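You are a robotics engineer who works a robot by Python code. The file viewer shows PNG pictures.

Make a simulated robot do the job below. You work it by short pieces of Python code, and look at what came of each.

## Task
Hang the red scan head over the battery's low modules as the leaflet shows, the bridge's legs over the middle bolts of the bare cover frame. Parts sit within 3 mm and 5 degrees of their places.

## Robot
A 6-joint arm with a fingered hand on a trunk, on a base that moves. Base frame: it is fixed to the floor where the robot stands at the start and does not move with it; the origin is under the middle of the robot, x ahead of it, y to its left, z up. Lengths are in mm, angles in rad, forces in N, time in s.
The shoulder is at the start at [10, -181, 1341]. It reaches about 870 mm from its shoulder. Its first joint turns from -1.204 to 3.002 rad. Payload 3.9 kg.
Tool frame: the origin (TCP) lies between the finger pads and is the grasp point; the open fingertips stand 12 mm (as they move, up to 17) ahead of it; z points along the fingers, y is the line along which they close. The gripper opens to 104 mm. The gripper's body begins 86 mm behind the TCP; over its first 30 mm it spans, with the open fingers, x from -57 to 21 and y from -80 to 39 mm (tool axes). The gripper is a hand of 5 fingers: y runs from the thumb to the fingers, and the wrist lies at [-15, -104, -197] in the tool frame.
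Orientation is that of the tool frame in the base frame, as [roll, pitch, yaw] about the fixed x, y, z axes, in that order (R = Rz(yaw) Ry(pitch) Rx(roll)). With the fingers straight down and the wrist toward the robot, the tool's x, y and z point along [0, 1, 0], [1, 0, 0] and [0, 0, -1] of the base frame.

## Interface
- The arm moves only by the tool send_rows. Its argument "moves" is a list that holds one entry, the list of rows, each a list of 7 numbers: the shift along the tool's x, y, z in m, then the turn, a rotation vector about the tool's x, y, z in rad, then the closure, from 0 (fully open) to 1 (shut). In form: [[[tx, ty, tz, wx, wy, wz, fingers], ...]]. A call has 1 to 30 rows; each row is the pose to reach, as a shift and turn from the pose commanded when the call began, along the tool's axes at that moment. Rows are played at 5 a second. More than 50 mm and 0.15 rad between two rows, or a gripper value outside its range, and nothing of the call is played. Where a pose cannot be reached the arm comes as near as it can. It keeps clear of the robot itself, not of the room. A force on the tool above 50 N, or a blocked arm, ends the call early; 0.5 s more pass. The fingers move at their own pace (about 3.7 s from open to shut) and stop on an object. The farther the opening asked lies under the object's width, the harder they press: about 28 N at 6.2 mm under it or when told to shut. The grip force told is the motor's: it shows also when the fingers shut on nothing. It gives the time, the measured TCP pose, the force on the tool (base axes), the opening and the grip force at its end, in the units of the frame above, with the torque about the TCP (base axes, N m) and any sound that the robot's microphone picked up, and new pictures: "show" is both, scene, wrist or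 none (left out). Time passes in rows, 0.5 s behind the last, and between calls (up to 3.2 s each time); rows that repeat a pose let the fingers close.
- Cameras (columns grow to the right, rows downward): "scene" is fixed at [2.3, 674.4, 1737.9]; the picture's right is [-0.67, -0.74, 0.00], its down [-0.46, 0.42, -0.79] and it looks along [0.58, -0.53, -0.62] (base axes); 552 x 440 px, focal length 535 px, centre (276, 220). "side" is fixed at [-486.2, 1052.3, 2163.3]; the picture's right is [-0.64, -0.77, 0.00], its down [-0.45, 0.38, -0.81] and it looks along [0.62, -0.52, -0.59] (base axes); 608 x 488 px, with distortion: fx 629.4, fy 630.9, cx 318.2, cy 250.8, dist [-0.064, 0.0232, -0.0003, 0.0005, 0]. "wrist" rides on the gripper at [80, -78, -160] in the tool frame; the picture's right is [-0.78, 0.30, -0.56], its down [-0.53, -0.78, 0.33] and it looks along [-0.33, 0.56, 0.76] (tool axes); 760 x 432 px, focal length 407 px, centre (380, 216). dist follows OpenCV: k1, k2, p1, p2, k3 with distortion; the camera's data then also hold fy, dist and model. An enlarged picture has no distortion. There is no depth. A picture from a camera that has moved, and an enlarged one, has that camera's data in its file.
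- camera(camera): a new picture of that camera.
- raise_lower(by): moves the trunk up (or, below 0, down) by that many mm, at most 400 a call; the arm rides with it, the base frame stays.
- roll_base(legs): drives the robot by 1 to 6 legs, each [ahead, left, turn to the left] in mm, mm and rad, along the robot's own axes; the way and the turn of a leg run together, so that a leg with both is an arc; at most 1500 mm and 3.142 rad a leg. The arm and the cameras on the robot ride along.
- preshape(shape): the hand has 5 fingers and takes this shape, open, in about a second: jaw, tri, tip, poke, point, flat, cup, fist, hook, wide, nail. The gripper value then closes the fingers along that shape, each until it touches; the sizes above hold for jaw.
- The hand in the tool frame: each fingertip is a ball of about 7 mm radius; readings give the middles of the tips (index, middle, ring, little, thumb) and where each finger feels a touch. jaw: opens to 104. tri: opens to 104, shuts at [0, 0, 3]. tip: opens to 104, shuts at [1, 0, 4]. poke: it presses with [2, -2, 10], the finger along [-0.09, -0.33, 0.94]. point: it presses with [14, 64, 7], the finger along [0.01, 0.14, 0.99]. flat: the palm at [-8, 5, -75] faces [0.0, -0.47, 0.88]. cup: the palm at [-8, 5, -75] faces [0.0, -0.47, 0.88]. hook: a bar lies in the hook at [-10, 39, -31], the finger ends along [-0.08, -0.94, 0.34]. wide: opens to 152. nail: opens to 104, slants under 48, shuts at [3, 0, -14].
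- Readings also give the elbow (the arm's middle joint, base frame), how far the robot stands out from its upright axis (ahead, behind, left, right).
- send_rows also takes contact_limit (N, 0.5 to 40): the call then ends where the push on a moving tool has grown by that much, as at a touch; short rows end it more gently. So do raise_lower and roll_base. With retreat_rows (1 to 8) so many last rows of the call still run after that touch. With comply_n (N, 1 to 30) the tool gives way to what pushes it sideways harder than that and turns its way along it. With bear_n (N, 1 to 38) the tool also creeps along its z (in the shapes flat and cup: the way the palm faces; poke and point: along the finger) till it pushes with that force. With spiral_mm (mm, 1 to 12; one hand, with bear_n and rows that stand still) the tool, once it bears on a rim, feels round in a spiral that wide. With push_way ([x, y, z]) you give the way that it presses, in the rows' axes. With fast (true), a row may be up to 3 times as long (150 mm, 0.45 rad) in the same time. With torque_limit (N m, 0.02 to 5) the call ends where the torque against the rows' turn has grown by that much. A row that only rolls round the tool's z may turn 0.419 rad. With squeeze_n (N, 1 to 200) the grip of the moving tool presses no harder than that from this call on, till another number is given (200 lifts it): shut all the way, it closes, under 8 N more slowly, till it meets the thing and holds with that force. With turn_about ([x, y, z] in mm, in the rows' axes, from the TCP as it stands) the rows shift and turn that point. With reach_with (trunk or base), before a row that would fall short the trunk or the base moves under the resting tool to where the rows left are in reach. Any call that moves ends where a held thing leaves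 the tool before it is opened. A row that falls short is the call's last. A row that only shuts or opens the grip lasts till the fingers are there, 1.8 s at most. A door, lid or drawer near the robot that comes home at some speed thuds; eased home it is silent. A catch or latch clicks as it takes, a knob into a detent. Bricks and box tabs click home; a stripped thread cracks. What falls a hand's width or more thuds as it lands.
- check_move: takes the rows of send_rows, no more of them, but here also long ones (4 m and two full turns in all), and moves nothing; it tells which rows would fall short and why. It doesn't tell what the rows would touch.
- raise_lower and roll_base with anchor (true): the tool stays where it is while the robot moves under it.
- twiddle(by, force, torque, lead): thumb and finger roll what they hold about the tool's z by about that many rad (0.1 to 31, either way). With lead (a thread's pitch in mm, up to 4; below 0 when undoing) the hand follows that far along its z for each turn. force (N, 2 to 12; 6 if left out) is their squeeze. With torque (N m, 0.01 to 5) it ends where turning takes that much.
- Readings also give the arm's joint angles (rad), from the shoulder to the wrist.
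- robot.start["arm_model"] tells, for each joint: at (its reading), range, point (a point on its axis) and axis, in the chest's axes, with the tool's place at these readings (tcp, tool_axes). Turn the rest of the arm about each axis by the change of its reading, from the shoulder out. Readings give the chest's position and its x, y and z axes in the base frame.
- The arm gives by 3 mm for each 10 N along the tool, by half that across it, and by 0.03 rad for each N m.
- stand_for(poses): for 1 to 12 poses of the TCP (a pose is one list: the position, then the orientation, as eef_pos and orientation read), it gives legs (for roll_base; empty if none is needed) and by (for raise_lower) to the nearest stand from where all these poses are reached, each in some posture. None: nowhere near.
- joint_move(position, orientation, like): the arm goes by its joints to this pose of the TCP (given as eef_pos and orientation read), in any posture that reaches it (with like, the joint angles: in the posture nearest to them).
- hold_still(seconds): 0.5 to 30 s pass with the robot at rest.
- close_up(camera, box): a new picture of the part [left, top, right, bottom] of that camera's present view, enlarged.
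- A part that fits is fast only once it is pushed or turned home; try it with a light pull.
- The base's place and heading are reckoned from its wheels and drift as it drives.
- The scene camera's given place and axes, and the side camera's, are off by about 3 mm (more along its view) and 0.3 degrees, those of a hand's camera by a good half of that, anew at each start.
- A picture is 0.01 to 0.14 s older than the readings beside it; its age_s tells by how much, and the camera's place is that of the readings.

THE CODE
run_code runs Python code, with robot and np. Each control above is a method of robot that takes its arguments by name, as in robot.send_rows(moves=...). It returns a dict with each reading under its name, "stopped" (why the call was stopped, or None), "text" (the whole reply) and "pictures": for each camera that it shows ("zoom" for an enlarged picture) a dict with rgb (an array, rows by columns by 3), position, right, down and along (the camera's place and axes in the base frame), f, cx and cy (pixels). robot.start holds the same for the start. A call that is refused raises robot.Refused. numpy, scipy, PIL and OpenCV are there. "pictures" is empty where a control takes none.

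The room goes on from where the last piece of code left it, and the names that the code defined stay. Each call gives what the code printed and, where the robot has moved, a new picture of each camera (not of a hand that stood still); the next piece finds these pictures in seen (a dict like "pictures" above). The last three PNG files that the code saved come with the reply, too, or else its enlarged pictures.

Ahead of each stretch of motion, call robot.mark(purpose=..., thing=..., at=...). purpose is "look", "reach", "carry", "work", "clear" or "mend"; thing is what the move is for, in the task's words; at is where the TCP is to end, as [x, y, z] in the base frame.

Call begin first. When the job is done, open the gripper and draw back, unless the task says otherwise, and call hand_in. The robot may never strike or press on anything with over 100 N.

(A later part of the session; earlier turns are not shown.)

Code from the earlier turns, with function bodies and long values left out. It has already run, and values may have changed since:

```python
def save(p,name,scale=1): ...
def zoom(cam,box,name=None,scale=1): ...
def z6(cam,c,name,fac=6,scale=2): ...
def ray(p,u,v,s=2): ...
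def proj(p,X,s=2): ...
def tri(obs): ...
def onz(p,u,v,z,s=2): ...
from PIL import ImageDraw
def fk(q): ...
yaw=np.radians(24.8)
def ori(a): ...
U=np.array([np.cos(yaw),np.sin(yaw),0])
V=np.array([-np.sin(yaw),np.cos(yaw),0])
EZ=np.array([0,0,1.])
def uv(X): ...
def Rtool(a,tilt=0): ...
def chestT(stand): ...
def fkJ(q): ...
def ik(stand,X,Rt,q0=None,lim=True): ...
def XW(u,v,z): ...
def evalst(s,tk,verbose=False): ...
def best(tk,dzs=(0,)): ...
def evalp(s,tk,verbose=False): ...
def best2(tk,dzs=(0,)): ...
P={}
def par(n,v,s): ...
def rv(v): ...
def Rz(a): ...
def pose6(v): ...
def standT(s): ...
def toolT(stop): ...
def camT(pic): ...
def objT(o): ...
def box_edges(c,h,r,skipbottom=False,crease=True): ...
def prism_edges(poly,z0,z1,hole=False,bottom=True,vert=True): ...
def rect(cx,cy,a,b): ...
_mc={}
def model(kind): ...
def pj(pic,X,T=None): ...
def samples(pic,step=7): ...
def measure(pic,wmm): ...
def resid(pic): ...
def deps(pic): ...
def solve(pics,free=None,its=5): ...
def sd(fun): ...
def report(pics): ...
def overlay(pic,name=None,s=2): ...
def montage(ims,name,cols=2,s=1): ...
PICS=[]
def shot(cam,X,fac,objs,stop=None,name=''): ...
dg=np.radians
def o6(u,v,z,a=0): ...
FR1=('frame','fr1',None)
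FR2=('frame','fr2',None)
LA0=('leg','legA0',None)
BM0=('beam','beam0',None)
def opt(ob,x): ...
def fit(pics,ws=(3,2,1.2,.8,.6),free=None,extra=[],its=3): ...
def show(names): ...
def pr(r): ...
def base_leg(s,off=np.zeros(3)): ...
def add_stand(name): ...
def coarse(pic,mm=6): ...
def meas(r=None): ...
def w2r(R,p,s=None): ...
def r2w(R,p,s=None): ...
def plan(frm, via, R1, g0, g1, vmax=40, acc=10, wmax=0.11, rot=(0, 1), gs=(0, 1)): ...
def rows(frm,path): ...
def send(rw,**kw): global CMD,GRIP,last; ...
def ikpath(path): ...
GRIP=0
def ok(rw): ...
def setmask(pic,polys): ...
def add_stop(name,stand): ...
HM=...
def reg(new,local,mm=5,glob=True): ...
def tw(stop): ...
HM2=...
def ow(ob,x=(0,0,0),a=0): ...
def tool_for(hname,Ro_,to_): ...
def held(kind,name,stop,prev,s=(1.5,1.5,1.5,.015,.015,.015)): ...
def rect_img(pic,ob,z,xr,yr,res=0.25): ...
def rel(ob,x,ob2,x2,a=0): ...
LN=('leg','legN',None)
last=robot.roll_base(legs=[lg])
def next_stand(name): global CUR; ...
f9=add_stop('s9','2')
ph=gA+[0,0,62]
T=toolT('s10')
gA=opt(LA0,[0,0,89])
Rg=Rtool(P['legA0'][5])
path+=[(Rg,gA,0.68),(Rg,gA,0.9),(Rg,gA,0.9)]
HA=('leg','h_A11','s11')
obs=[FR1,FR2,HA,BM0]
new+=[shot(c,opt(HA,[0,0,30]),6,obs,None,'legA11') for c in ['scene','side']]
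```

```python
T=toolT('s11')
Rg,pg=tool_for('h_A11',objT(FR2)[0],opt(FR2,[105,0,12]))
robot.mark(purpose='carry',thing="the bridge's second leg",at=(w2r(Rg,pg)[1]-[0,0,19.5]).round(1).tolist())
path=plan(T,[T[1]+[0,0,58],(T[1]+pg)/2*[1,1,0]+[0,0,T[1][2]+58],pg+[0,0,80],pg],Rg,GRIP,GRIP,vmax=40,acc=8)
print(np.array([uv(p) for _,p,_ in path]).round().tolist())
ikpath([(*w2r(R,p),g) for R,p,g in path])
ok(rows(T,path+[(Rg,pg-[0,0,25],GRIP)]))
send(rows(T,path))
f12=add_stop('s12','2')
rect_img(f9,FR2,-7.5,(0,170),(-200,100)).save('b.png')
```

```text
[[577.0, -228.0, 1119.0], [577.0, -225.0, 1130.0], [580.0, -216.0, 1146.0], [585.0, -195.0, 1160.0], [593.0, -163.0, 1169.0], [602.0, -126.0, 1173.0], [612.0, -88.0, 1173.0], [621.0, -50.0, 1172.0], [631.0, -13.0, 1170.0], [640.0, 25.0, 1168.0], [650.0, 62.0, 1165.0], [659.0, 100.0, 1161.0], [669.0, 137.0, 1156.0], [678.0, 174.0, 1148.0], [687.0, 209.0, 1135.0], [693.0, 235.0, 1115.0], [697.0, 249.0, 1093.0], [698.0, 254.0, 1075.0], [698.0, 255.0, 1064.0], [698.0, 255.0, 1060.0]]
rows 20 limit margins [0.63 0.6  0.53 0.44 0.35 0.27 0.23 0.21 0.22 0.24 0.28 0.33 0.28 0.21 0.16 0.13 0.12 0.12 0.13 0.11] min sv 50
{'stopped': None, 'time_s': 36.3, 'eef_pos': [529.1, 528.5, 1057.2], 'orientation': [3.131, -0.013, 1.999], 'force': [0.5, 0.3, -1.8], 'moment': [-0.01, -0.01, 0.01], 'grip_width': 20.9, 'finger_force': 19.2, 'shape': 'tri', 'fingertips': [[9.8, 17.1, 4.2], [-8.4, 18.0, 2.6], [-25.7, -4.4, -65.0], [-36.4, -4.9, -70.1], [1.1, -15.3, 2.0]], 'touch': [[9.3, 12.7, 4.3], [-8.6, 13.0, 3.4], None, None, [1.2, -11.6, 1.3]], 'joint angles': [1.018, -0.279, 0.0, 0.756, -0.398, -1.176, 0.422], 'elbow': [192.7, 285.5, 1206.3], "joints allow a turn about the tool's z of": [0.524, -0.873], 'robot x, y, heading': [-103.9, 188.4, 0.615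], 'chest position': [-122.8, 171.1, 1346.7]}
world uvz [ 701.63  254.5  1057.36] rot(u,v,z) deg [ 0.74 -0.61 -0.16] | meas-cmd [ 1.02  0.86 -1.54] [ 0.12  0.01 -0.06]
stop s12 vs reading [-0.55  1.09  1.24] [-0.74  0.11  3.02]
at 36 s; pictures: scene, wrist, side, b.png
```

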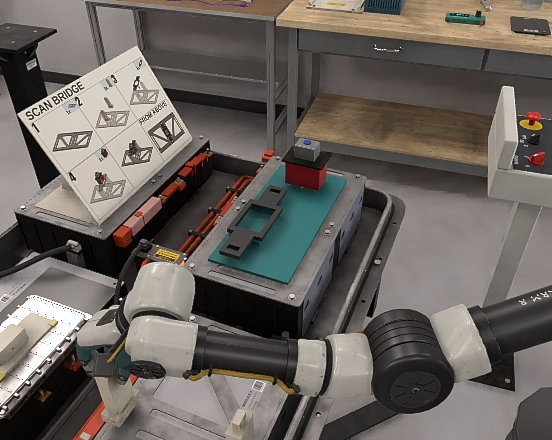

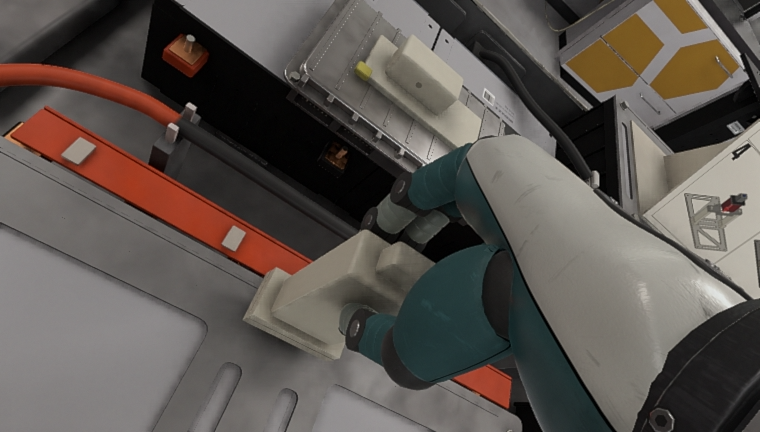

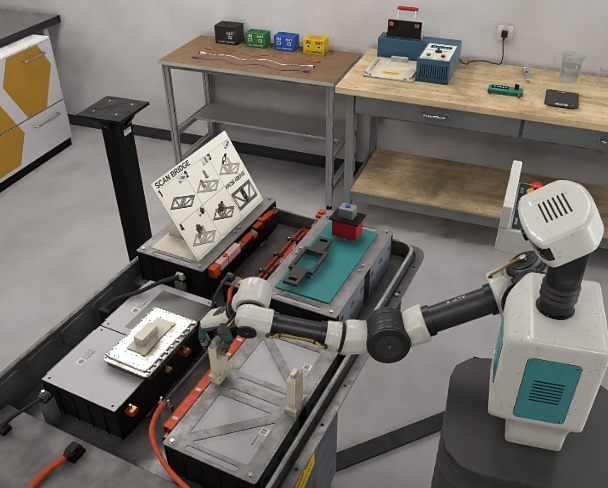

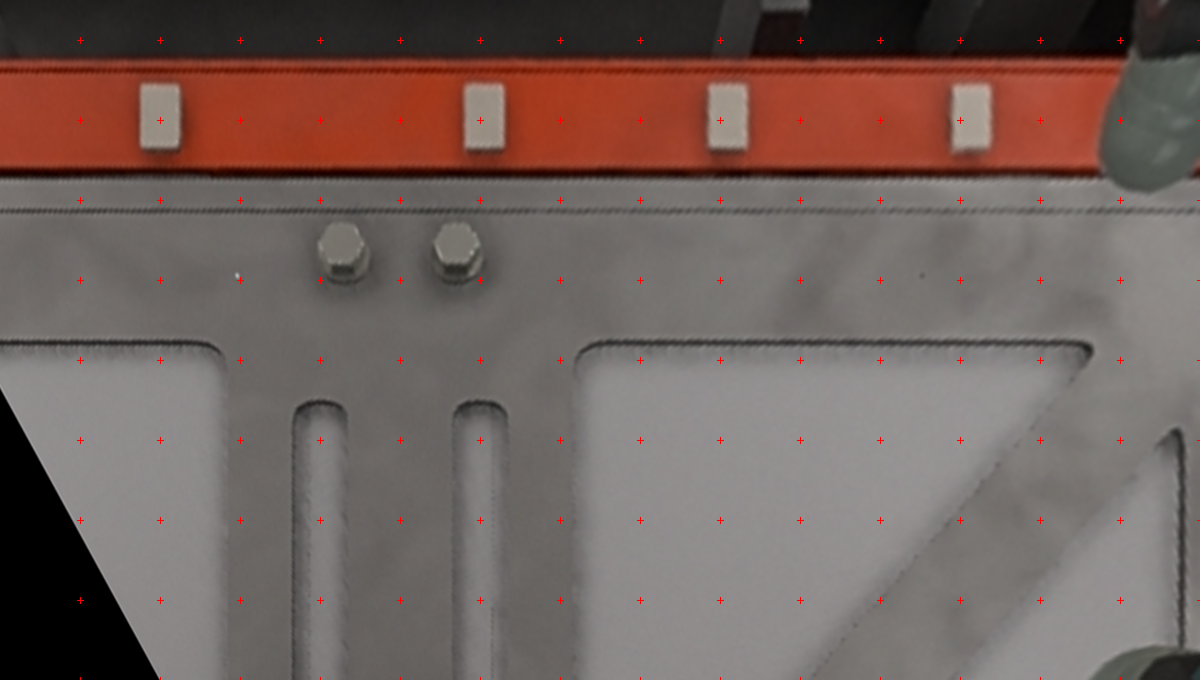

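```python
_model0=model
def model(kind):
    if kind!='marks': return _model0(kind)
    d=P['d_marks'];key=(kind,d.tobytes())
    if key in _mc: return _mc[key]
    cx,sx,sy,sz,zt,r,y1,y2,y3,y4,y5,xo,xt,th=d;E=[];B=[];z=-7.5
    for y in (y1,y2,y3,y4,y5):
        B.append((np.array([cx,y,zt-sz/2]),np.array([sx,sy,sz])/2));E+=box_edges(*B[-1],r,True,False)
    for a,b in [(-210,-100),(-100,0),(0,100),(100,180)]: E.append(np.r_[xo,a,z,xo,b,z,1,0,0,0,0,1,0,0])
    for s in (-1,1):
        E.append(np.r_[xt,s*55,z,xt,s*162,z,-1,0,0,0,0,1,0,1]);E.append(np.r_[xt,s*55,z-th,xt,s*162,z-th,-1,0,0,0,0,-1,0,1])
    _mc[key]=(np.array(E),B,[r]*5);return _mc[key]
par('d_marks',[140,16,10,3,-6,.6,160,60,-21,-82,-143,125,85,2.5],[2,1,1,.01,2,.3,3,3,3,3,3,.3,.3,.7])
par('mk',P['fr2'],[10,10,10,1e-4,1e-4,.1]);MK=('marks','mk',None)
old=[]
for p in PICS:
    if FR2 in p['objs'] and p['name'] in ('wr:f','sc:f2f','si:f2f','si:f2fl') or (p['name']=='wr:fl' and p['stop'] in('s1','s4')):
        p['objs']=p['objs']+[MK];old.append(p)
fit(old,(2.5,1.5,1,.5),['mk','d_marks']);solve(PICS,None,3);show(['mk','fr2','d_marks'])
HA=held('leg','h_A12','s12','h_A11')
obs=[FR2,MK,HA,LN]
new=[shot('wrist',X,f,obs,'s12',nm) for nm,X,f in [('leg',opt(HA,[0,0,45]),2.8),('c1',opt(FR2,[112,55,-7]),3),('c2',opt(FR2,[125,160,-7]),3.5),('foot',opt(HA,[-3,5,5]),4.2)]]
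for p in new: setmask(p,HM2)
new+=[shot(c,opt(HA,[0,0,20]),6,obs,None,'legA12') for c in ['scene','side']]
reg(new,['n_s12','h_A12'],mm=3);show(['cam_wrist','st_2','n_s12','h_A11','h_A12']);tw('s12');ow(HA)
rel(HA,[0,0,0],FR2,[105,0,0]);rel(LN,[0,0,0],FR2,[-105,0,0])
montage([overlay(p,s=1) for p in new],'a.png')
```

```text
sc:f2f 108 med 0.38 out 0.00 | si:f2f 203 med 0.31 out 0.00 | si:f2fl 91 med 0.56 out 0.00 | wr:f 95 med 0.36 out 0.02 | wr:fl 33 med 0.32 out 0.00 | wr:f 75 med 0.24 out 0.01 | wr:fl 35 med 0.26 out 0.00 | wr:f 88 med 0.54 out 0.02 | wr:f 86 med 0.22 out 0.01 | wr:f 83 med 0.22 out 0.01 | wr:f 75 med 0.15 out 0.01 | wr:f 110 med 0.22 out 0.01 | 
mk [594.28 255.74 958.55] tilt(u,v) [ 0. -0.] yaw -0.00
fr2 [594.3  255.48 958.26] tilt(u,v) [ 0. -0.] yaw 0.00
d_marks [ 138.23   15.78   10.02    3.     -2.74    1.03  158.82   58.82  -21.18  -81.2  -141.22  125.09   84.95    0.01]
wr:leg {'mk': (5, -3), 'h_A12': (-7, 2)}; wr:c1 {'mk': (6, -4), 'h_A12': (-8, 3)}; wr:c2 {'mk': (10, -2)}; wr:foot {'mk': (-6, -13), 'h_A12': (-10, 4)}; sc:legA12 {'mk': (-1, 0), 'h_A12': (3, 8)}; si:legA12 {'mk': (-1, 1), 'h_A12': (2, 5)}; 
wr:leg 135 med 0.22 out 0.00 | wr:c1 145 med 0.25 out 0.01 | wr:c2 53 med 0.28 out 0.00 | wr:foot 94 med 0.28 out 0.02 | sc:legA12 144 med 0.26 out 0.02 | si:legA12 213 med 0.25 out 0.00 | 
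wr:leg 135 med 0.21 out 0.00 | wr:c1 145 med 0.22 out 0.01 | wr:c2 53 med 0.22 out 0.00 | wr:foot 94 med 0.27 out 0.02 | sc:legA12 144 med 0.24 out 0.02 | si:legA12 213 med 0.22 out 0.00 | 
cam_wrist [-0.66  1.15  0.27] [0.106, -0.145, 0.173]
st_2 [ 1.48 -4.95  0.14] [0.0, -0.002, 0.157]
n_s12 [-0.75  0.13  0.16] [-0.029, 0.04, -0.061]
h_A11 [  0.43  -1.15 -89.49] [-0.8   0.35 -0.17]
h_A12 [ -0.74  -0.15 -89.76] [-0.43  1.35  0.36]
s12 tool world uvz [ 700.42  256.35 1058.76] rot(u,v,z) [ 0.7  -0.54 -0.  ]
h_A12 world [700.53 257.3  969.01] rot(u,v,z) [0.27 0.82 0.37]
h_A12 [0, 0, 0] vs fr2 [105, 0, 0] [ 1.13  1.89 10.79  0.27  0.82  0.37] +- [0.08 0.07 0.16 0.06 0.05 0.06]
legN [0, 0, 0] vs fr2 [-105, 0, 0] [-0.27 -0.82 -7.31 -0.    0.    2.01] +- [0.09 0.13 0.2  0.01 0.01 0.07]
at 36 s; pictures: a.png
```

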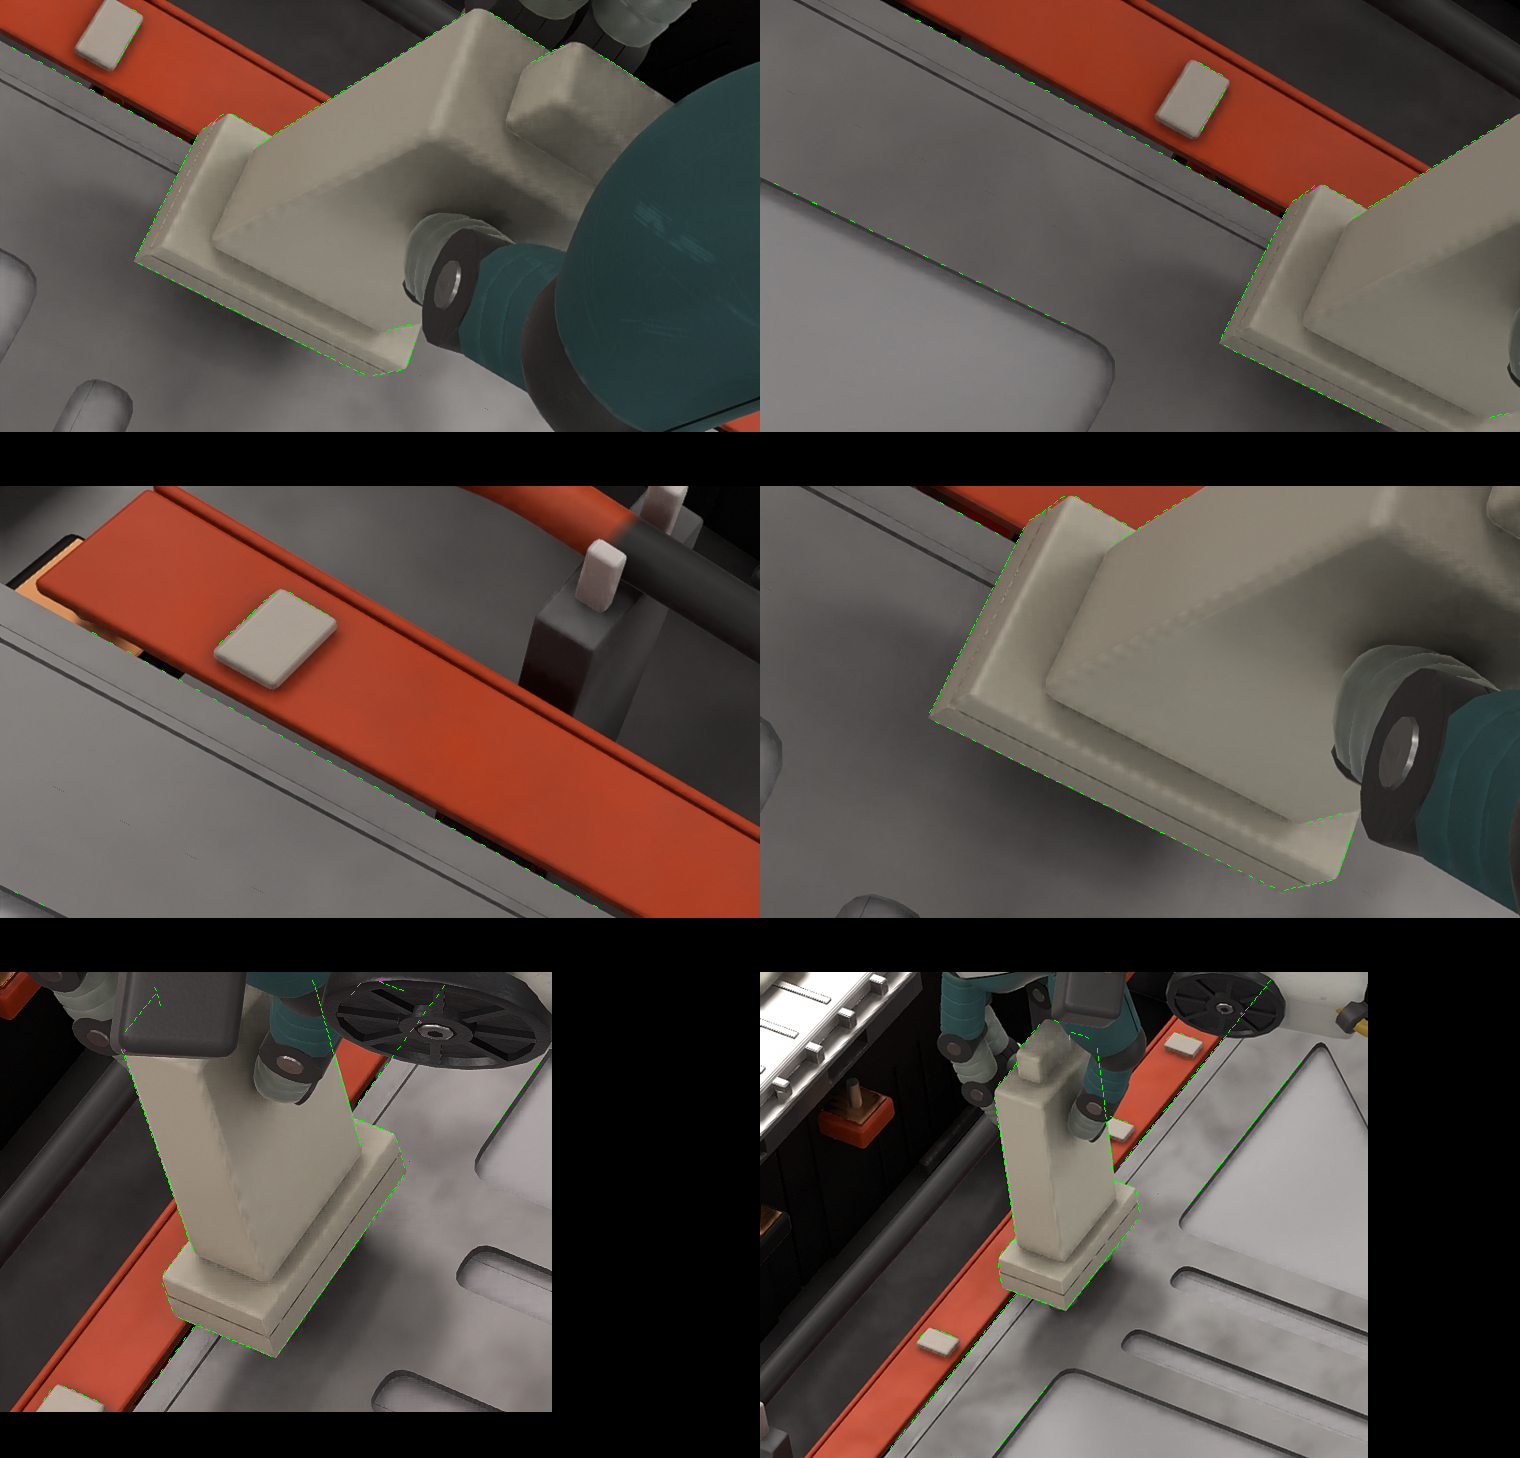

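```python
T=toolT('s12')
Rg,pg=tool_for('h_A12',objT(FR2)[0],opt(FR2,[104.8,0,0]))
path=[(Rg,pg+[0,0,z],GRIP) for z in [7.5,4.5,2,0,-2,-4,-5.5,-6.5,-7.3,-8,-8.7,-9.4,-10.1]]
send(ok(rows(T,path)),contact_limit=4);print('tcp z with foot at bolt tops',pg[2])
def look_far(n,prev,s=(1.5,1.5,1.5,.015,.015,.04)):
    global HA,new
    add_stop('s%d'%n,'2');HA=held('leg','h_A%d'%n,'s%d'%n,prev,s);obs=[FR2,MK,HA,LN]
    new=[shot('wrist',X,f,obs,'s%d'%n,nm) for nm,X,f in [('leg',opt(HA,[0,0,45]),2.8),('c1',opt(FR2,[112,55,-7]),3),('c2',opt(FR2,[125,160,-7]),3.5),('foot',opt(HA,[-3,5,5]),4.2)]]
    for p in new: setmask(p,HM2)
    new+=[shot(c,opt(HA,[0,0,20]),6,obs,None,'legA%d'%n) for c in ['scene','side']]
    reg(new,['n_s%d'%n,HA[1]],mm=2.5);show(['n_s%d'%n,prev,HA[1]]);tw('s%d'%n);ow(HA)
    rel(HA,[0,0,0],FR2,[105,0,0]);rel(LN,[0,0,0],FR2,[-105,0,0])
    montage([overlay(p,s=1) for p in [new[0]]+new[3:]],'a.png')
look_far(13,'h_A12')
```

```text
{'stopped': None, 'time_s': 39.1, 'eef_pos': [527.5, 527.4, 1040.6], 'orientation': [3.12, -0.011, 1.99], 'force': [0.1, -0.4, 0.7], 'moment': [-0.01, -0.01, 0.0], 'grip_width': 20.3, 'finger_force': 20.0, 'shape': 'tri', 'fingertips': [[9.8, 17.1, 4.2], [-8.2, 17.0, 3.0], [-25.7, -4.4, -65.0], [-36.4, -4.9, -70.1], [1.1, -15.3, 2.0]], 'touch': [[9.0, 12.8, 3.4], [-8.2, 13.1, 4.2], None, None, [0.1, -10.7, 1.6]], 'joint angles': [0.984, -0.279, 0.0, 0.749, -0.421, -1.133, 0.443], 'elbow': [186.0, 284.3, 1194.6], "joints allow a turn about the tool's z of": [0.524, -1.047], 'robot x, y, heading': [-103.9, 188.4, 0.615], 'chest position': [-123.2, 172.0, 1346.5]}
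world uvz [ 699.18  254.36 1040.76] rot(u,v,z) deg [ 0.62 -1.24 -0.63] | meas-cmd [1.71 2.03 2.76] [ 0.27  0.2  -0.22]
tcp z with foot at bolt tops 1047.964999803215
stop s13 vs reading [-0.75  0.63  0.2 ] [-1.45  2.12  3.81]
wr:leg {'h_A13': (-1, 0), 'mk': (-3, -2)}; wr:c1 {'h_A13': (0, -1), 'mk': (-4, -2)}; wr:c2 {'mk': (-8, -4)}; wr:foot {'h_A13': (-1, -1)}; sc:legA13 {'h_A13': (2, -2), 'mk': (-1, 2)}; si:legA13 {'h_A13': (1, 0), 'mk': (-1, 1)}; 
wr:leg 139 med 0.22 out 0.01 | wr:c1 133 med 0.15 out 0.00 | wr:c2 48 med 0.11 out 0.00 | wr:foot 92 med 0.24 out 0.01 | sc:legA13 125 med 0.26 out 0.04 | si:legA13 214 med 0.40 out 0.02 | 
wr:leg 139 med 0.21 out 0.01 | wr:c1 133 med 0.14 out 0.00 | wr:c2 48 med 0.12 out 0.00 | wr:foot 92 med 0.22 out 0.01 | sc:legA13 125 med 0.25 out 0.04 | si:legA13 214 med 0.33 out 0.02 | 
n_s13 [ 0.06 -0.53 -0.3 ] [-0.051, -0.141, -0.079]
h_A12 [ -0.74  -0.15 -89.76] [-0.44  1.34  0.35]
h_A13 [ -0.8   -0.01 -89.62] [-0.54  1.26 -0.69]
s13 tool world uvz [ 698.63  254.6  1040.64] rot(u,v,z) [ 0.49 -1.2  -0.5 ]
h_A13 world [699.71 255.36 951.02] rot(u,v,z) [-0.04  0.06 -1.19]
h_A13 [0, 0, 0] vs fr2 [105, 0, 0] [ 0.31 -0.04 -7.18 -0.05  0.06 -1.18] +- [0.08 0.07 0.15 0.06 0.05 0.06]
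legN [0, 0, 0] vs fr2 [-105, 0, 0] [-0.28 -0.82 -7.28 -0.    0.    2.01] +- [0.09 0.13 0.2  0.01 0.01 0.07]
at 39 s; pictures: scene, wrist, side, a.png
```

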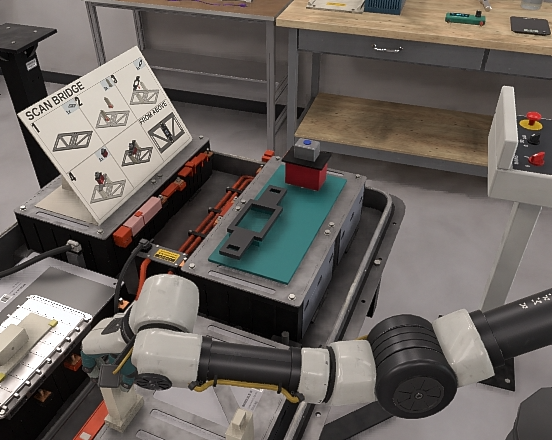

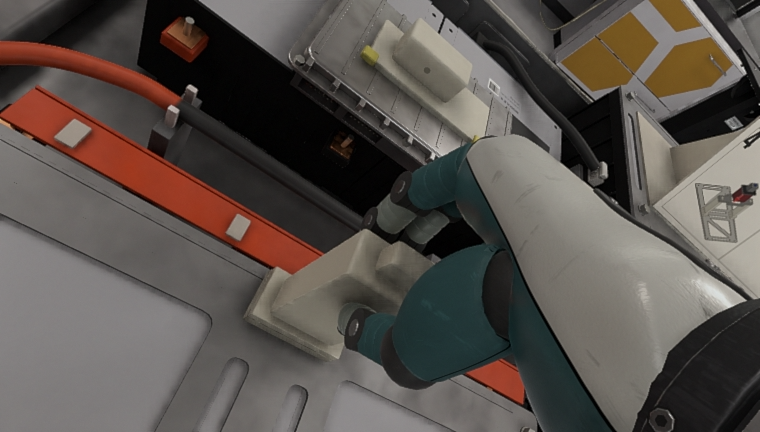

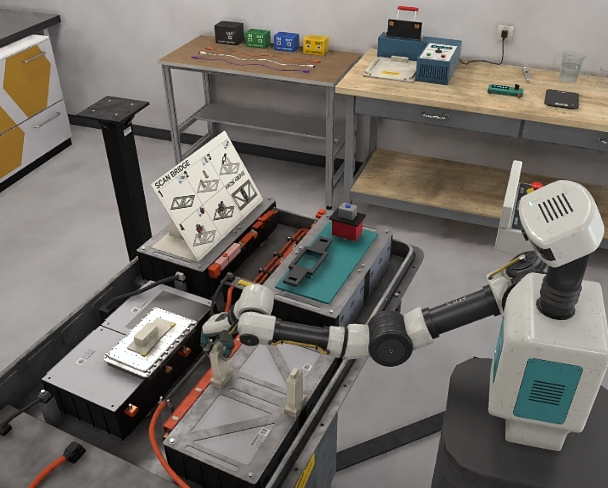

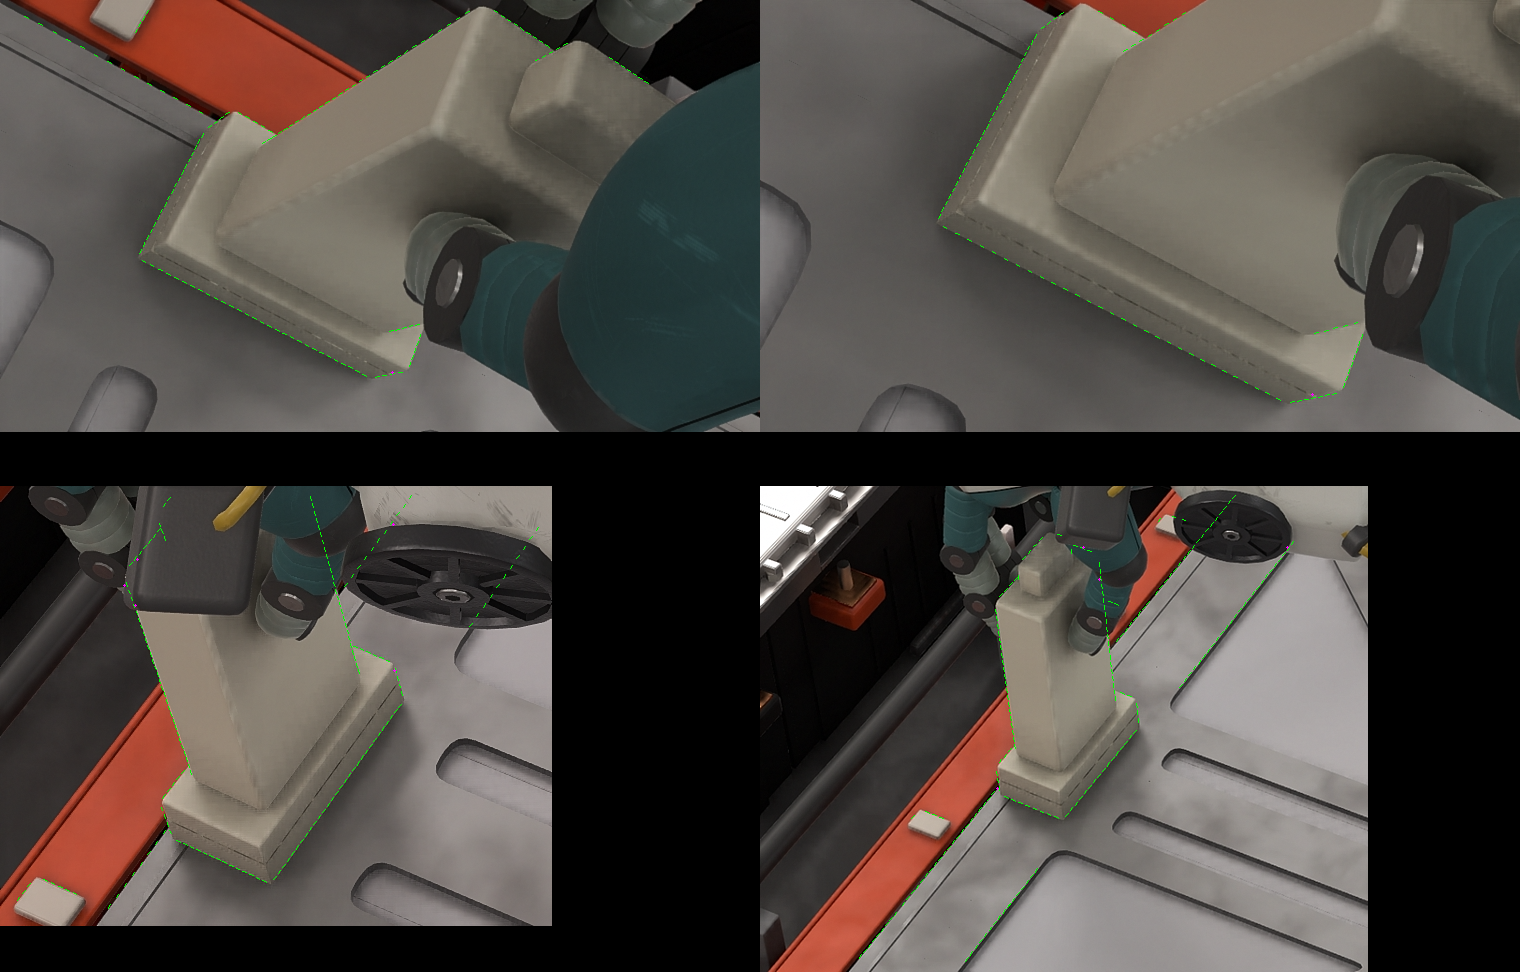

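```python
T=toolT('s13');c=opt(HA,[0,0,0]);a=0.7
R1=Rz(dg(a))@T[0];p1=c+Rz(dg(a))@(T[1]-c)-U*0.55+EZ*0.3
send(ok(rows(T,[(R1,p1,GRIP)])))
robot.mark(purpose='clear',thing="the bridge's second leg",at=(np.array(last['eef_pos'])+[0,0,80]).round(1).tolist())
send([[0,0,0,0,0,0,0.5]])
assert last['grip_width']>42
T=(R1,p1);path=plan(T,[p1+[0,0,80]],R1,0.5,0.2,vmax=25,acc=8)
send(ok(rows(T,path)))
f14=add_stop('s14','2')
par('legF',np.r_[opt(HA,[0,0,0]),0,0,yaw],[2,2,.3,1e-4,1e-4,.05]);LF=('leg','legF',None)
obs=[FR2,MK,LN,LF]
new=[shot('wrist',X,f,obs,'s14',nm) for nm,X,f in [('leg',opt(LF,[0,0,75]),3),('c1',opt(FR2,[112,45,-7]),3.5),('c2',opt(FR2,[120,185,-7]),4)]]
for p in new: setmask(p,HM)
new+=[shot(c,opt(LF,[0,0,60]),5.5,obs,None,'legF14') for c in ['scene','side']]
reg(new,['n_s14','legF'],mm=3);show(['cam_wrist','st_2','n_s14','fr2']);tw('s14')
rel(LF,[0,0,0],FR2,[105,0,0]);rel(LN,[0,0,0],FR2,[-105,0,0])
montage([overlay(p,s=1) for p in new[:2]+new[-2:]],'a.png')
```

```text
{'stopped': None, 'time_s': 39.7, 'eef_pos': [527.5, 526.8, 1041.1], 'orientation': [3.12, -0.009, 2.006], 'force': [0.3, -0.1, 1.5], 'moment': [0.08, -0.04, -0.05], 'grip_width': 20.4, 'finger_force': 19.7, 'shape': 'tri', 'fingertips': [[9.8, 17.1, 4.2], [-8.2, 17.0, 3.0], [-25.7, -4.4, -65.0], [-36.4, -4.9, -70.1], [1.8, -16.6, 2.3]], 'touch': [[9.1, 12.9, 4.7], [-7.9, 12.7, 3.8], None, None, [2.1, -10.3, 2.0]], 'joint angles': [0.977, -0.279, 0.0, 0.768, -0.412, -1.138, 0.422], 'elbow': [187.8, 281.7, 1194.2], "joints allow a turn about the tool's z of": [0.524, -0.873], 'robot x, y, heading': [-103.9, 188.4, 0.615], 'chest position': [-122.9, 172.1, 1346.5]}
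world uvz [ 698.95  253.67 1041.24] rot(u,v,z) deg [ 0.52 -1.24  0.27] | meas-cmd [2.   1.49 2.96] [0.16 0.2  0.  ]
{'stopped': None, 'time_s': 41.2, 'eef_pos': [527.7, 525.8, 1039.7], 'orientation': [3.122, -0.011, 2.006], 'force': [-0.3, 0.3, 0.1], 'mean force': [0.38, 0.03, 0.75], 'moment': [0.0, -0.01, 0.0], 'grip_width': 52.6, 'finger_force': 0.1, 'shape': 'tri', 'fingertips': [[9.0, 33.1, 4.7], [-8.8, 32.9, 4.6], [-25.2, -7.5, -56.7], [-37.7, -7.8, -63.6], [-0.1, -34.4, 3.2]], 'joint angles': [0.977, -0.279, 0.0, 0.763, -0.41, -1.134, 0.422], 'elbow': [186.2, 281.5, 1194.4], "joints allow a turn about the tool's z of": [0.524, -0.873], 'robot x, y, heading': [-104.0, 188.4, 0.615], 'chest position': [-122.9, 172.2, 1346.5]}
world uvz [ 698.72  252.68 1039.84] rot(u,v,z) deg [ 0.63 -1.12  0.27] | meas-cmd [1.76 0.5  1.56] [0.27 0.31 0.  ]
{'stopped': None, 'time_s': 43.1, 'eef_pos': [527.2, 525.8, 1119.3], 'orientation': [3.12, -0.011, 2.006], 'force': [0.4, -0.4, 0.3], 'moment': [0.0, -0.01, 0.04], 'grip_width': 83.9, 'finger_force': 0.0, 'shape': 'tri', 'fingertips': [[9.0, 49.6, 3.8], [-9.3, 48.3, 4.0], [-24.5, -7.3, -55.2], [-36.5, -8.6, -62.1], [-0.1, -49.5, 2.9]], 'joint angles': [1.066, -0.29, 0.0, 0.862, -0.384, -1.316, 0.372], 'elbow': [195.5, 294.4, 1221.6], "joints allow a turn about the tool's z of": [0.698, -1.047], 'robot x, y, heading': [-103.9, 188.4, 0.615], 'chest position': [-122.9, 172.2, 1346.5]}
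world uvz [ 698.26  252.89 1119.44] rot(u,v,z) deg [ 0.63 -1.24  0.27] | meas-cmd [1.63 0.51 1.16] [0.27 0.2  0.  ]
stop s14 vs reading [-0.81  0.99 -0.57] [-2.04  2.9   0.48]
wr:leg {'mk': (0, -1), 'legF': (1, -1)}; wr:c1 {'mk': (1, -1), 'legF': (1, -1)}; wr:c2 {'mk': (2, 0)}; sc:legF14 {'mk': (-5, 8), 'legF': (0, 0)}; si:legF14 {'mk': (-1, 0), 'fr2': (-1, 0), 'legF': (0, 0)}; 
wr:leg 178 med 0.26 out 0.00 | wr:c1 166 med 0.20 out 0.01 | wr:c2 42 med 0.20 out 0.00 | sc:legF14 177 med 0.32 out 0.02 | si:legF14 205 med 0.42 out 0.01 | 
wr:leg 178 med 0.24 out 0.00 | wr:c1 166 med 0.19 out 0.01 | wr:c2 42 med 0.17 out 0.00 | sc:legF14 177 med 0.30 out 0.02 | si:legF14 205 med 0.32 out 0.01 | 
cam_wrist [-0.74  1.18  0.26] [0.109, -0.128, 0.18]
st_2 [ 1.46 -5.12  0.13] [-0.0, -0.003, 0.159]
n_s14 [-0.34 -0.02  0.34] [0.012, -0.059, 0.029]
fr2 [594.38 255.42 958.2 ] tilt(u,v) [ 0. -0.] yaw -0.00
s14 tool world uvz [ 697.49  254.29 1119.23] rot(u,v,z) [ 0.58 -1.1   0.34]
legF [0, 0, 0] vs fr2 [105, 0, 0] [ 0.35 -0.03 -7.17 -0.    0.   -1.18] +- [0.07 0.06 0.12 0.01 0.01 0.07]
legN [0, 0, 0] vs fr2 [-105, 0, 0] [-0.27 -0.82 -7.29 -0.    0.    2.02] +- [0.08 0.12 0.19 0.01 0.01 0.07]
at 43 s; pictures: scene, wrist, side, a.png
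```

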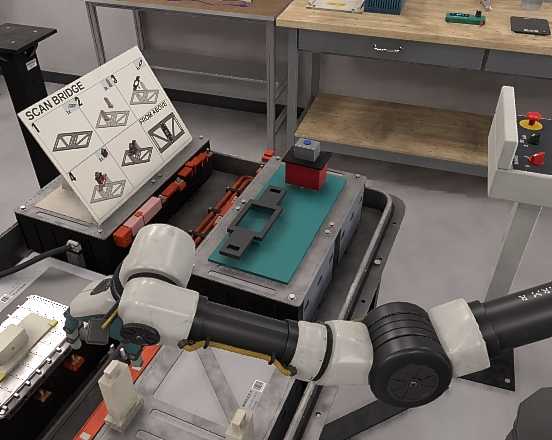

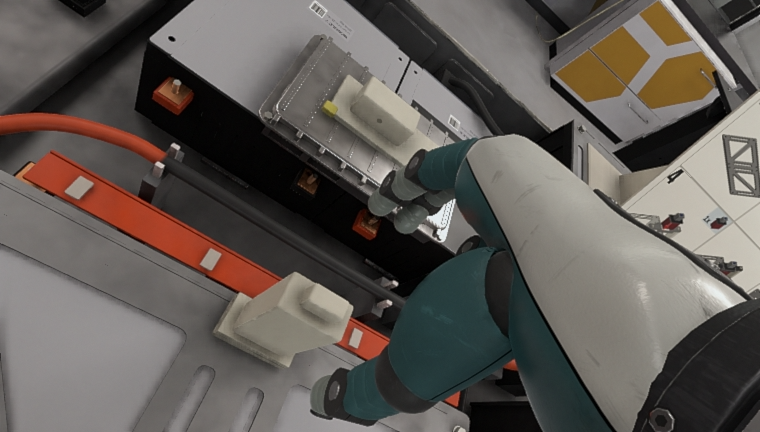

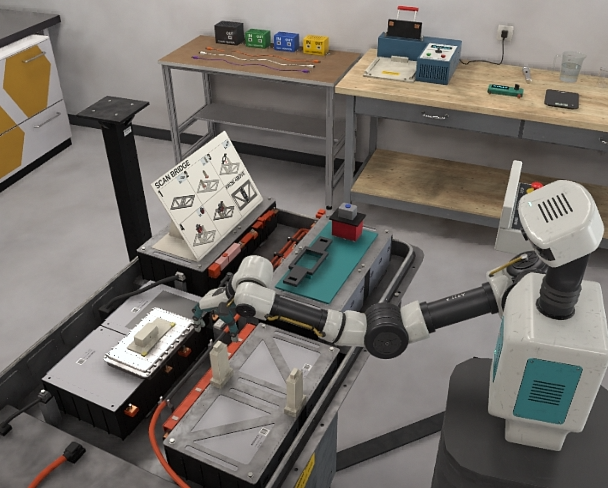

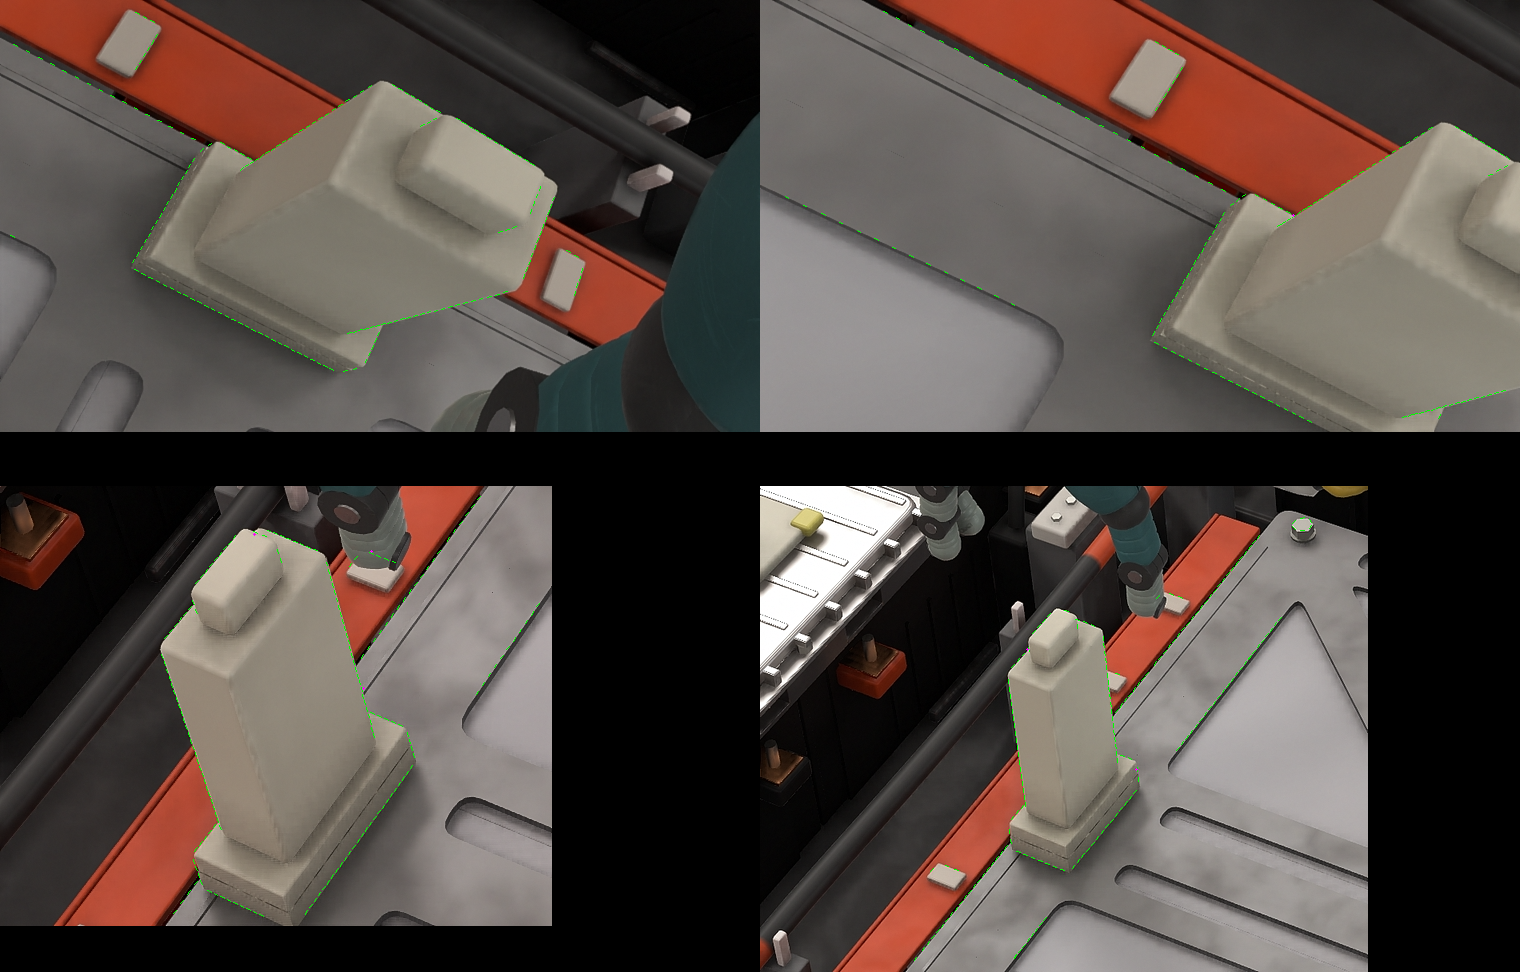

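```python
T=toolT('s14')
pa=shot('side',T[1]+[0,0,25],6,[]);pb=shot('scene',T[1]+[0,0,25],4.5,[]);PICS.pop();PICS.pop()
for p,n in [(pa,'a.png'),(pb,'b.png')]:
    im=overlay(p);d=ImageDraw.Draw(im)
    for t in np.array(last['fingertips'])[[0,1,4]]:
        q=pj(p,np.array([T[1]+T[0]@t,T[1]+T[0]@(t-[0,0,25])]))[0]*2;d.line([tuple(q[0]),tuple(q[1])],fill=(255,0,0),width=2)
    im.save(n)
```

```text
at 43 s; pictures: a.png, b.png
```

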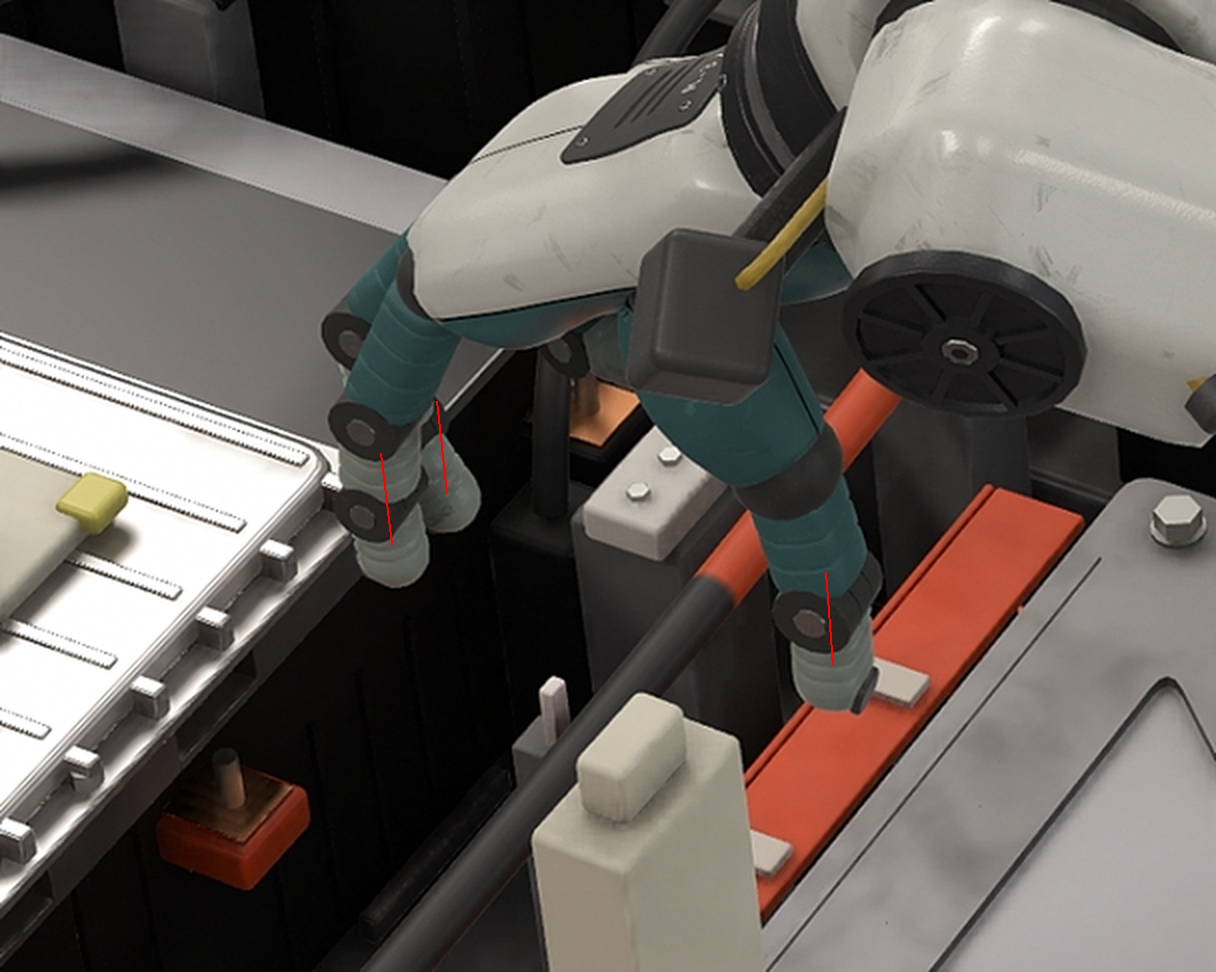

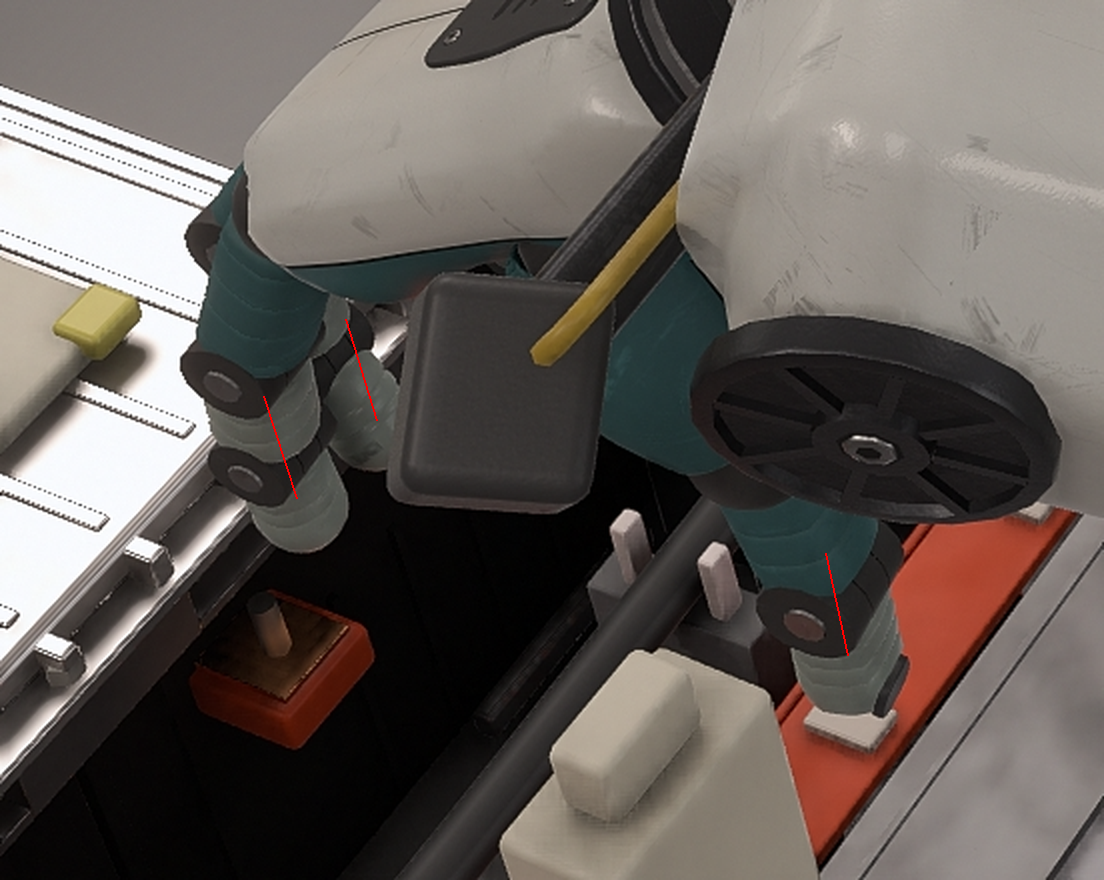

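```python
T=toolT('s14');gM=opt(BM0,[0,0,-1.7]);Rg=Rtool(P['beam0'][5]+np.pi/2)
robot.mark(purpose='reach',thing="the bridge's beam",at=w2r(Rg,gM)[1].round(1).tolist())
path=plan(T,[(T[1]+gM)/2*[1,1,0]+[0,0,1125],gM+[0,0,70],gM],Rg,GRIP,0.0,vmax=40,acc=8,gs=(0,.5))
print(np.array([uv(p) for _,p,_ in path]).round().tolist())
ikpath([(*w2r(R,p),g) for R,p,g in path])
send(ok(rows(T,path)))
f15=add_stop('s15','2')
HM3=[[(760,310),(590,185),(520,130),(470,135),(410,152),(375,180),(380,210),(415,228),(440,225),(455,250),(410,280),(385,335),(330,370),(300,410),(300,432),(400,432),(510,370),(530,432),(760,432)]]
obs=[FR1,BM0]
new=[shot('wrist',X,f,obs,'s15',nm) for nm,X,f in [('b1',opt(BM0,[-75,0,0]),2.5),('b2',opt(BM0,[-15,0,0]),2.2)]]
for p in new: setmask(p,HM3)
new+=[shot('side',opt(LF,[0,0,60]),6,[FR2,MK,LF,LN],None,'legF15'),shot('scene',opt(LF,[0,0,60]),6,[FR2,MK,LF,LN],None,'legF15'),shot('side',opt(LN,[0,0,60]),6,[FR2,MK,LF,LN],None,'legN15'),shot('scene',opt(LN,[0,0,60]),6,[FR2,MK,LF,LN],None,'legN15')]
reg(new,['n_s15'],mm=3);show(['cam_wrist','st_2','n_s15','beam0','d_beam']);tw('s15');print(uv(opt(BM0,[0,0,-1.7])))
rel(LF,[0,0,0],FR2,[105,0,0]);rel(LN,[0,0,0],FR2,[-105,0,0])
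montage([overlay(p,s=1) for p in new[:2]+new[-2:]],'a.png')
```

```text
[[697.0, 251.0, 1119.0], [697.0, 240.0, 1120.0], [695.0, 222.0, 1120.0], [694.0, 197.0, 1121.0], [691.0, 165.0, 1121.0], [689.0, 127.0, 1122.0], [686.0, 89.0, 1122.0], [684.0, 52.0, 1123.0], [681.0, 14.0, 1123.0], [679.0, -24.0, 1122.0], [676.0, -62.0, 1122.0], [674.0, -99.0, 1120.0], [671.0, -136.0, 1112.0], [669.0, -165.0, 1098.0], [668.0, -181.0, 1079.0], [668.0, -187.0, 1062.0], [668.0, -188.0, 1051.0], [668.0, -188.0, 1047.0]]
rows 18 limit margins [0.12 0.14 0.16 0.2  0.25 0.32 0.4  0.47 0.46 0.46 0.47 0.49 0.53 0.59 0.65 0.7  0.73 0.72] min sv 67
{'stopped': None, 'time_s': 47.1, 'eef_pos': [684.3, 111.3, 1047.2], 'orientation': [3.139, 0.001, 1.999], 'force': [-0.7, -0.5, 0.0], 'moment': [-0.01, -0.01, 0.02], 'grip_width': 100.4, 'finger_force': 0.0, 'shape': 'tri', 'fingertips': [[9.4, 58.8, 3.1], [-8.7, 58.8, 4.0], [-24.5, -7.3, -55.2], [-36.5, -8.6, -62.1], [0.4, -58.6, 1.8]], 'joint angles': [0.763, 0.576, 0.0, 1.117, 0.475, -1.285, -0.068], 'elbow': [287.6, 24.3, 1166.8], "joints allow a turn about the tool's z of": [1.396, -0.524], 'robot x, y, heading': [-103.9, 188.4, 0.615], 'chest position': [-122.2, 168.1, 1346.5]}
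world uvz [ 668.11 -189.32 1047.37] rot(u,v,z) deg [-0.06 -0.15 -0.11] | meas-cmd [ 1.49  0.65 -0.62] [ 0.16  0.19 -0.05]
stop s15 vs reading [-1.81 -0.59  0.63] [-1.01 -0.1   1.39]
wr:b1 {'beam0': (-1, 6)}; wr:b2 {'beam0': (1, 6), 'fr1': (3, 5)}; si:legF15 {'mk': (0, -1), 'fr2': (0, -1), 'legF': (0, -1)}; sc:legF15 {'mk': (0, 0), 'legF': (0, 0)}; si:legN15 {'mk': (5, -7), 'legN': (0, 0)}; sc:legN15 {'legN': (0, 1)}; 
wr:b1 212 med 0.23 out 0.00 | wr:b2 161 med 0.17 out 0.01 | si:legF15 217 med 0.29 out 0.01 | sc:legF15 171 med 0.32 out 0.01 | si:legN15 113 med 0.50 out 0.03 | sc:legN15 55 med 0.65 out 0.05 | 
wr:b1 212 med 0.21 out 0.00 | wr:b2 161 med 0.17 out 0.01 | si:legF15 217 med 0.29 out 0.01 | sc:legF15 171 med 0.35 out 0.01 | si:legN15 113 med 0.48 out 0.03 | sc:legN15 55 med 0.47 out 0.04 | 
cam_wrist [-0.76  1.15  0.3 ] [0.094, -0.122, 0.2]
st_2 [ 1.76 -5.37  0.07] [0.001, -0.002, 0.195]
n_s15 [ 1.17  0.95 -0.96] [0.007, 0.036, 0.01]
beam0 [ 667.61 -187.89 1049.06] tilt(u,v) [ 0. -0.] yaw -90.01
d_beam [246.01  44.05 112.06  78.04  85.09  57.13 209.99  13.42  25.22   9.99]
s15 tool world uvz [ 668.12 -188.68 1046.97] rot(u,v,z) [-0.09 -0.1   0.02]
[ 667.61 -187.89 1047.36]
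legF [0, 0, 0] vs fr2 [105, 0, 0] [ 0.33 -0.04 -7.13 -0.    0.   -1.19] +- [0.06 0.06 0.11 0.01 0.01 0.06]
legN [0, 0, 0] vs fr2 [-105, 0, 0] [-0.3  -0.77 -7.24 -0.    0.    2.04] +- [0.07 0.11 0.17 0.01 0.01 0.06]
at 47 s; pictures: scene, wrist, side, a.png
```

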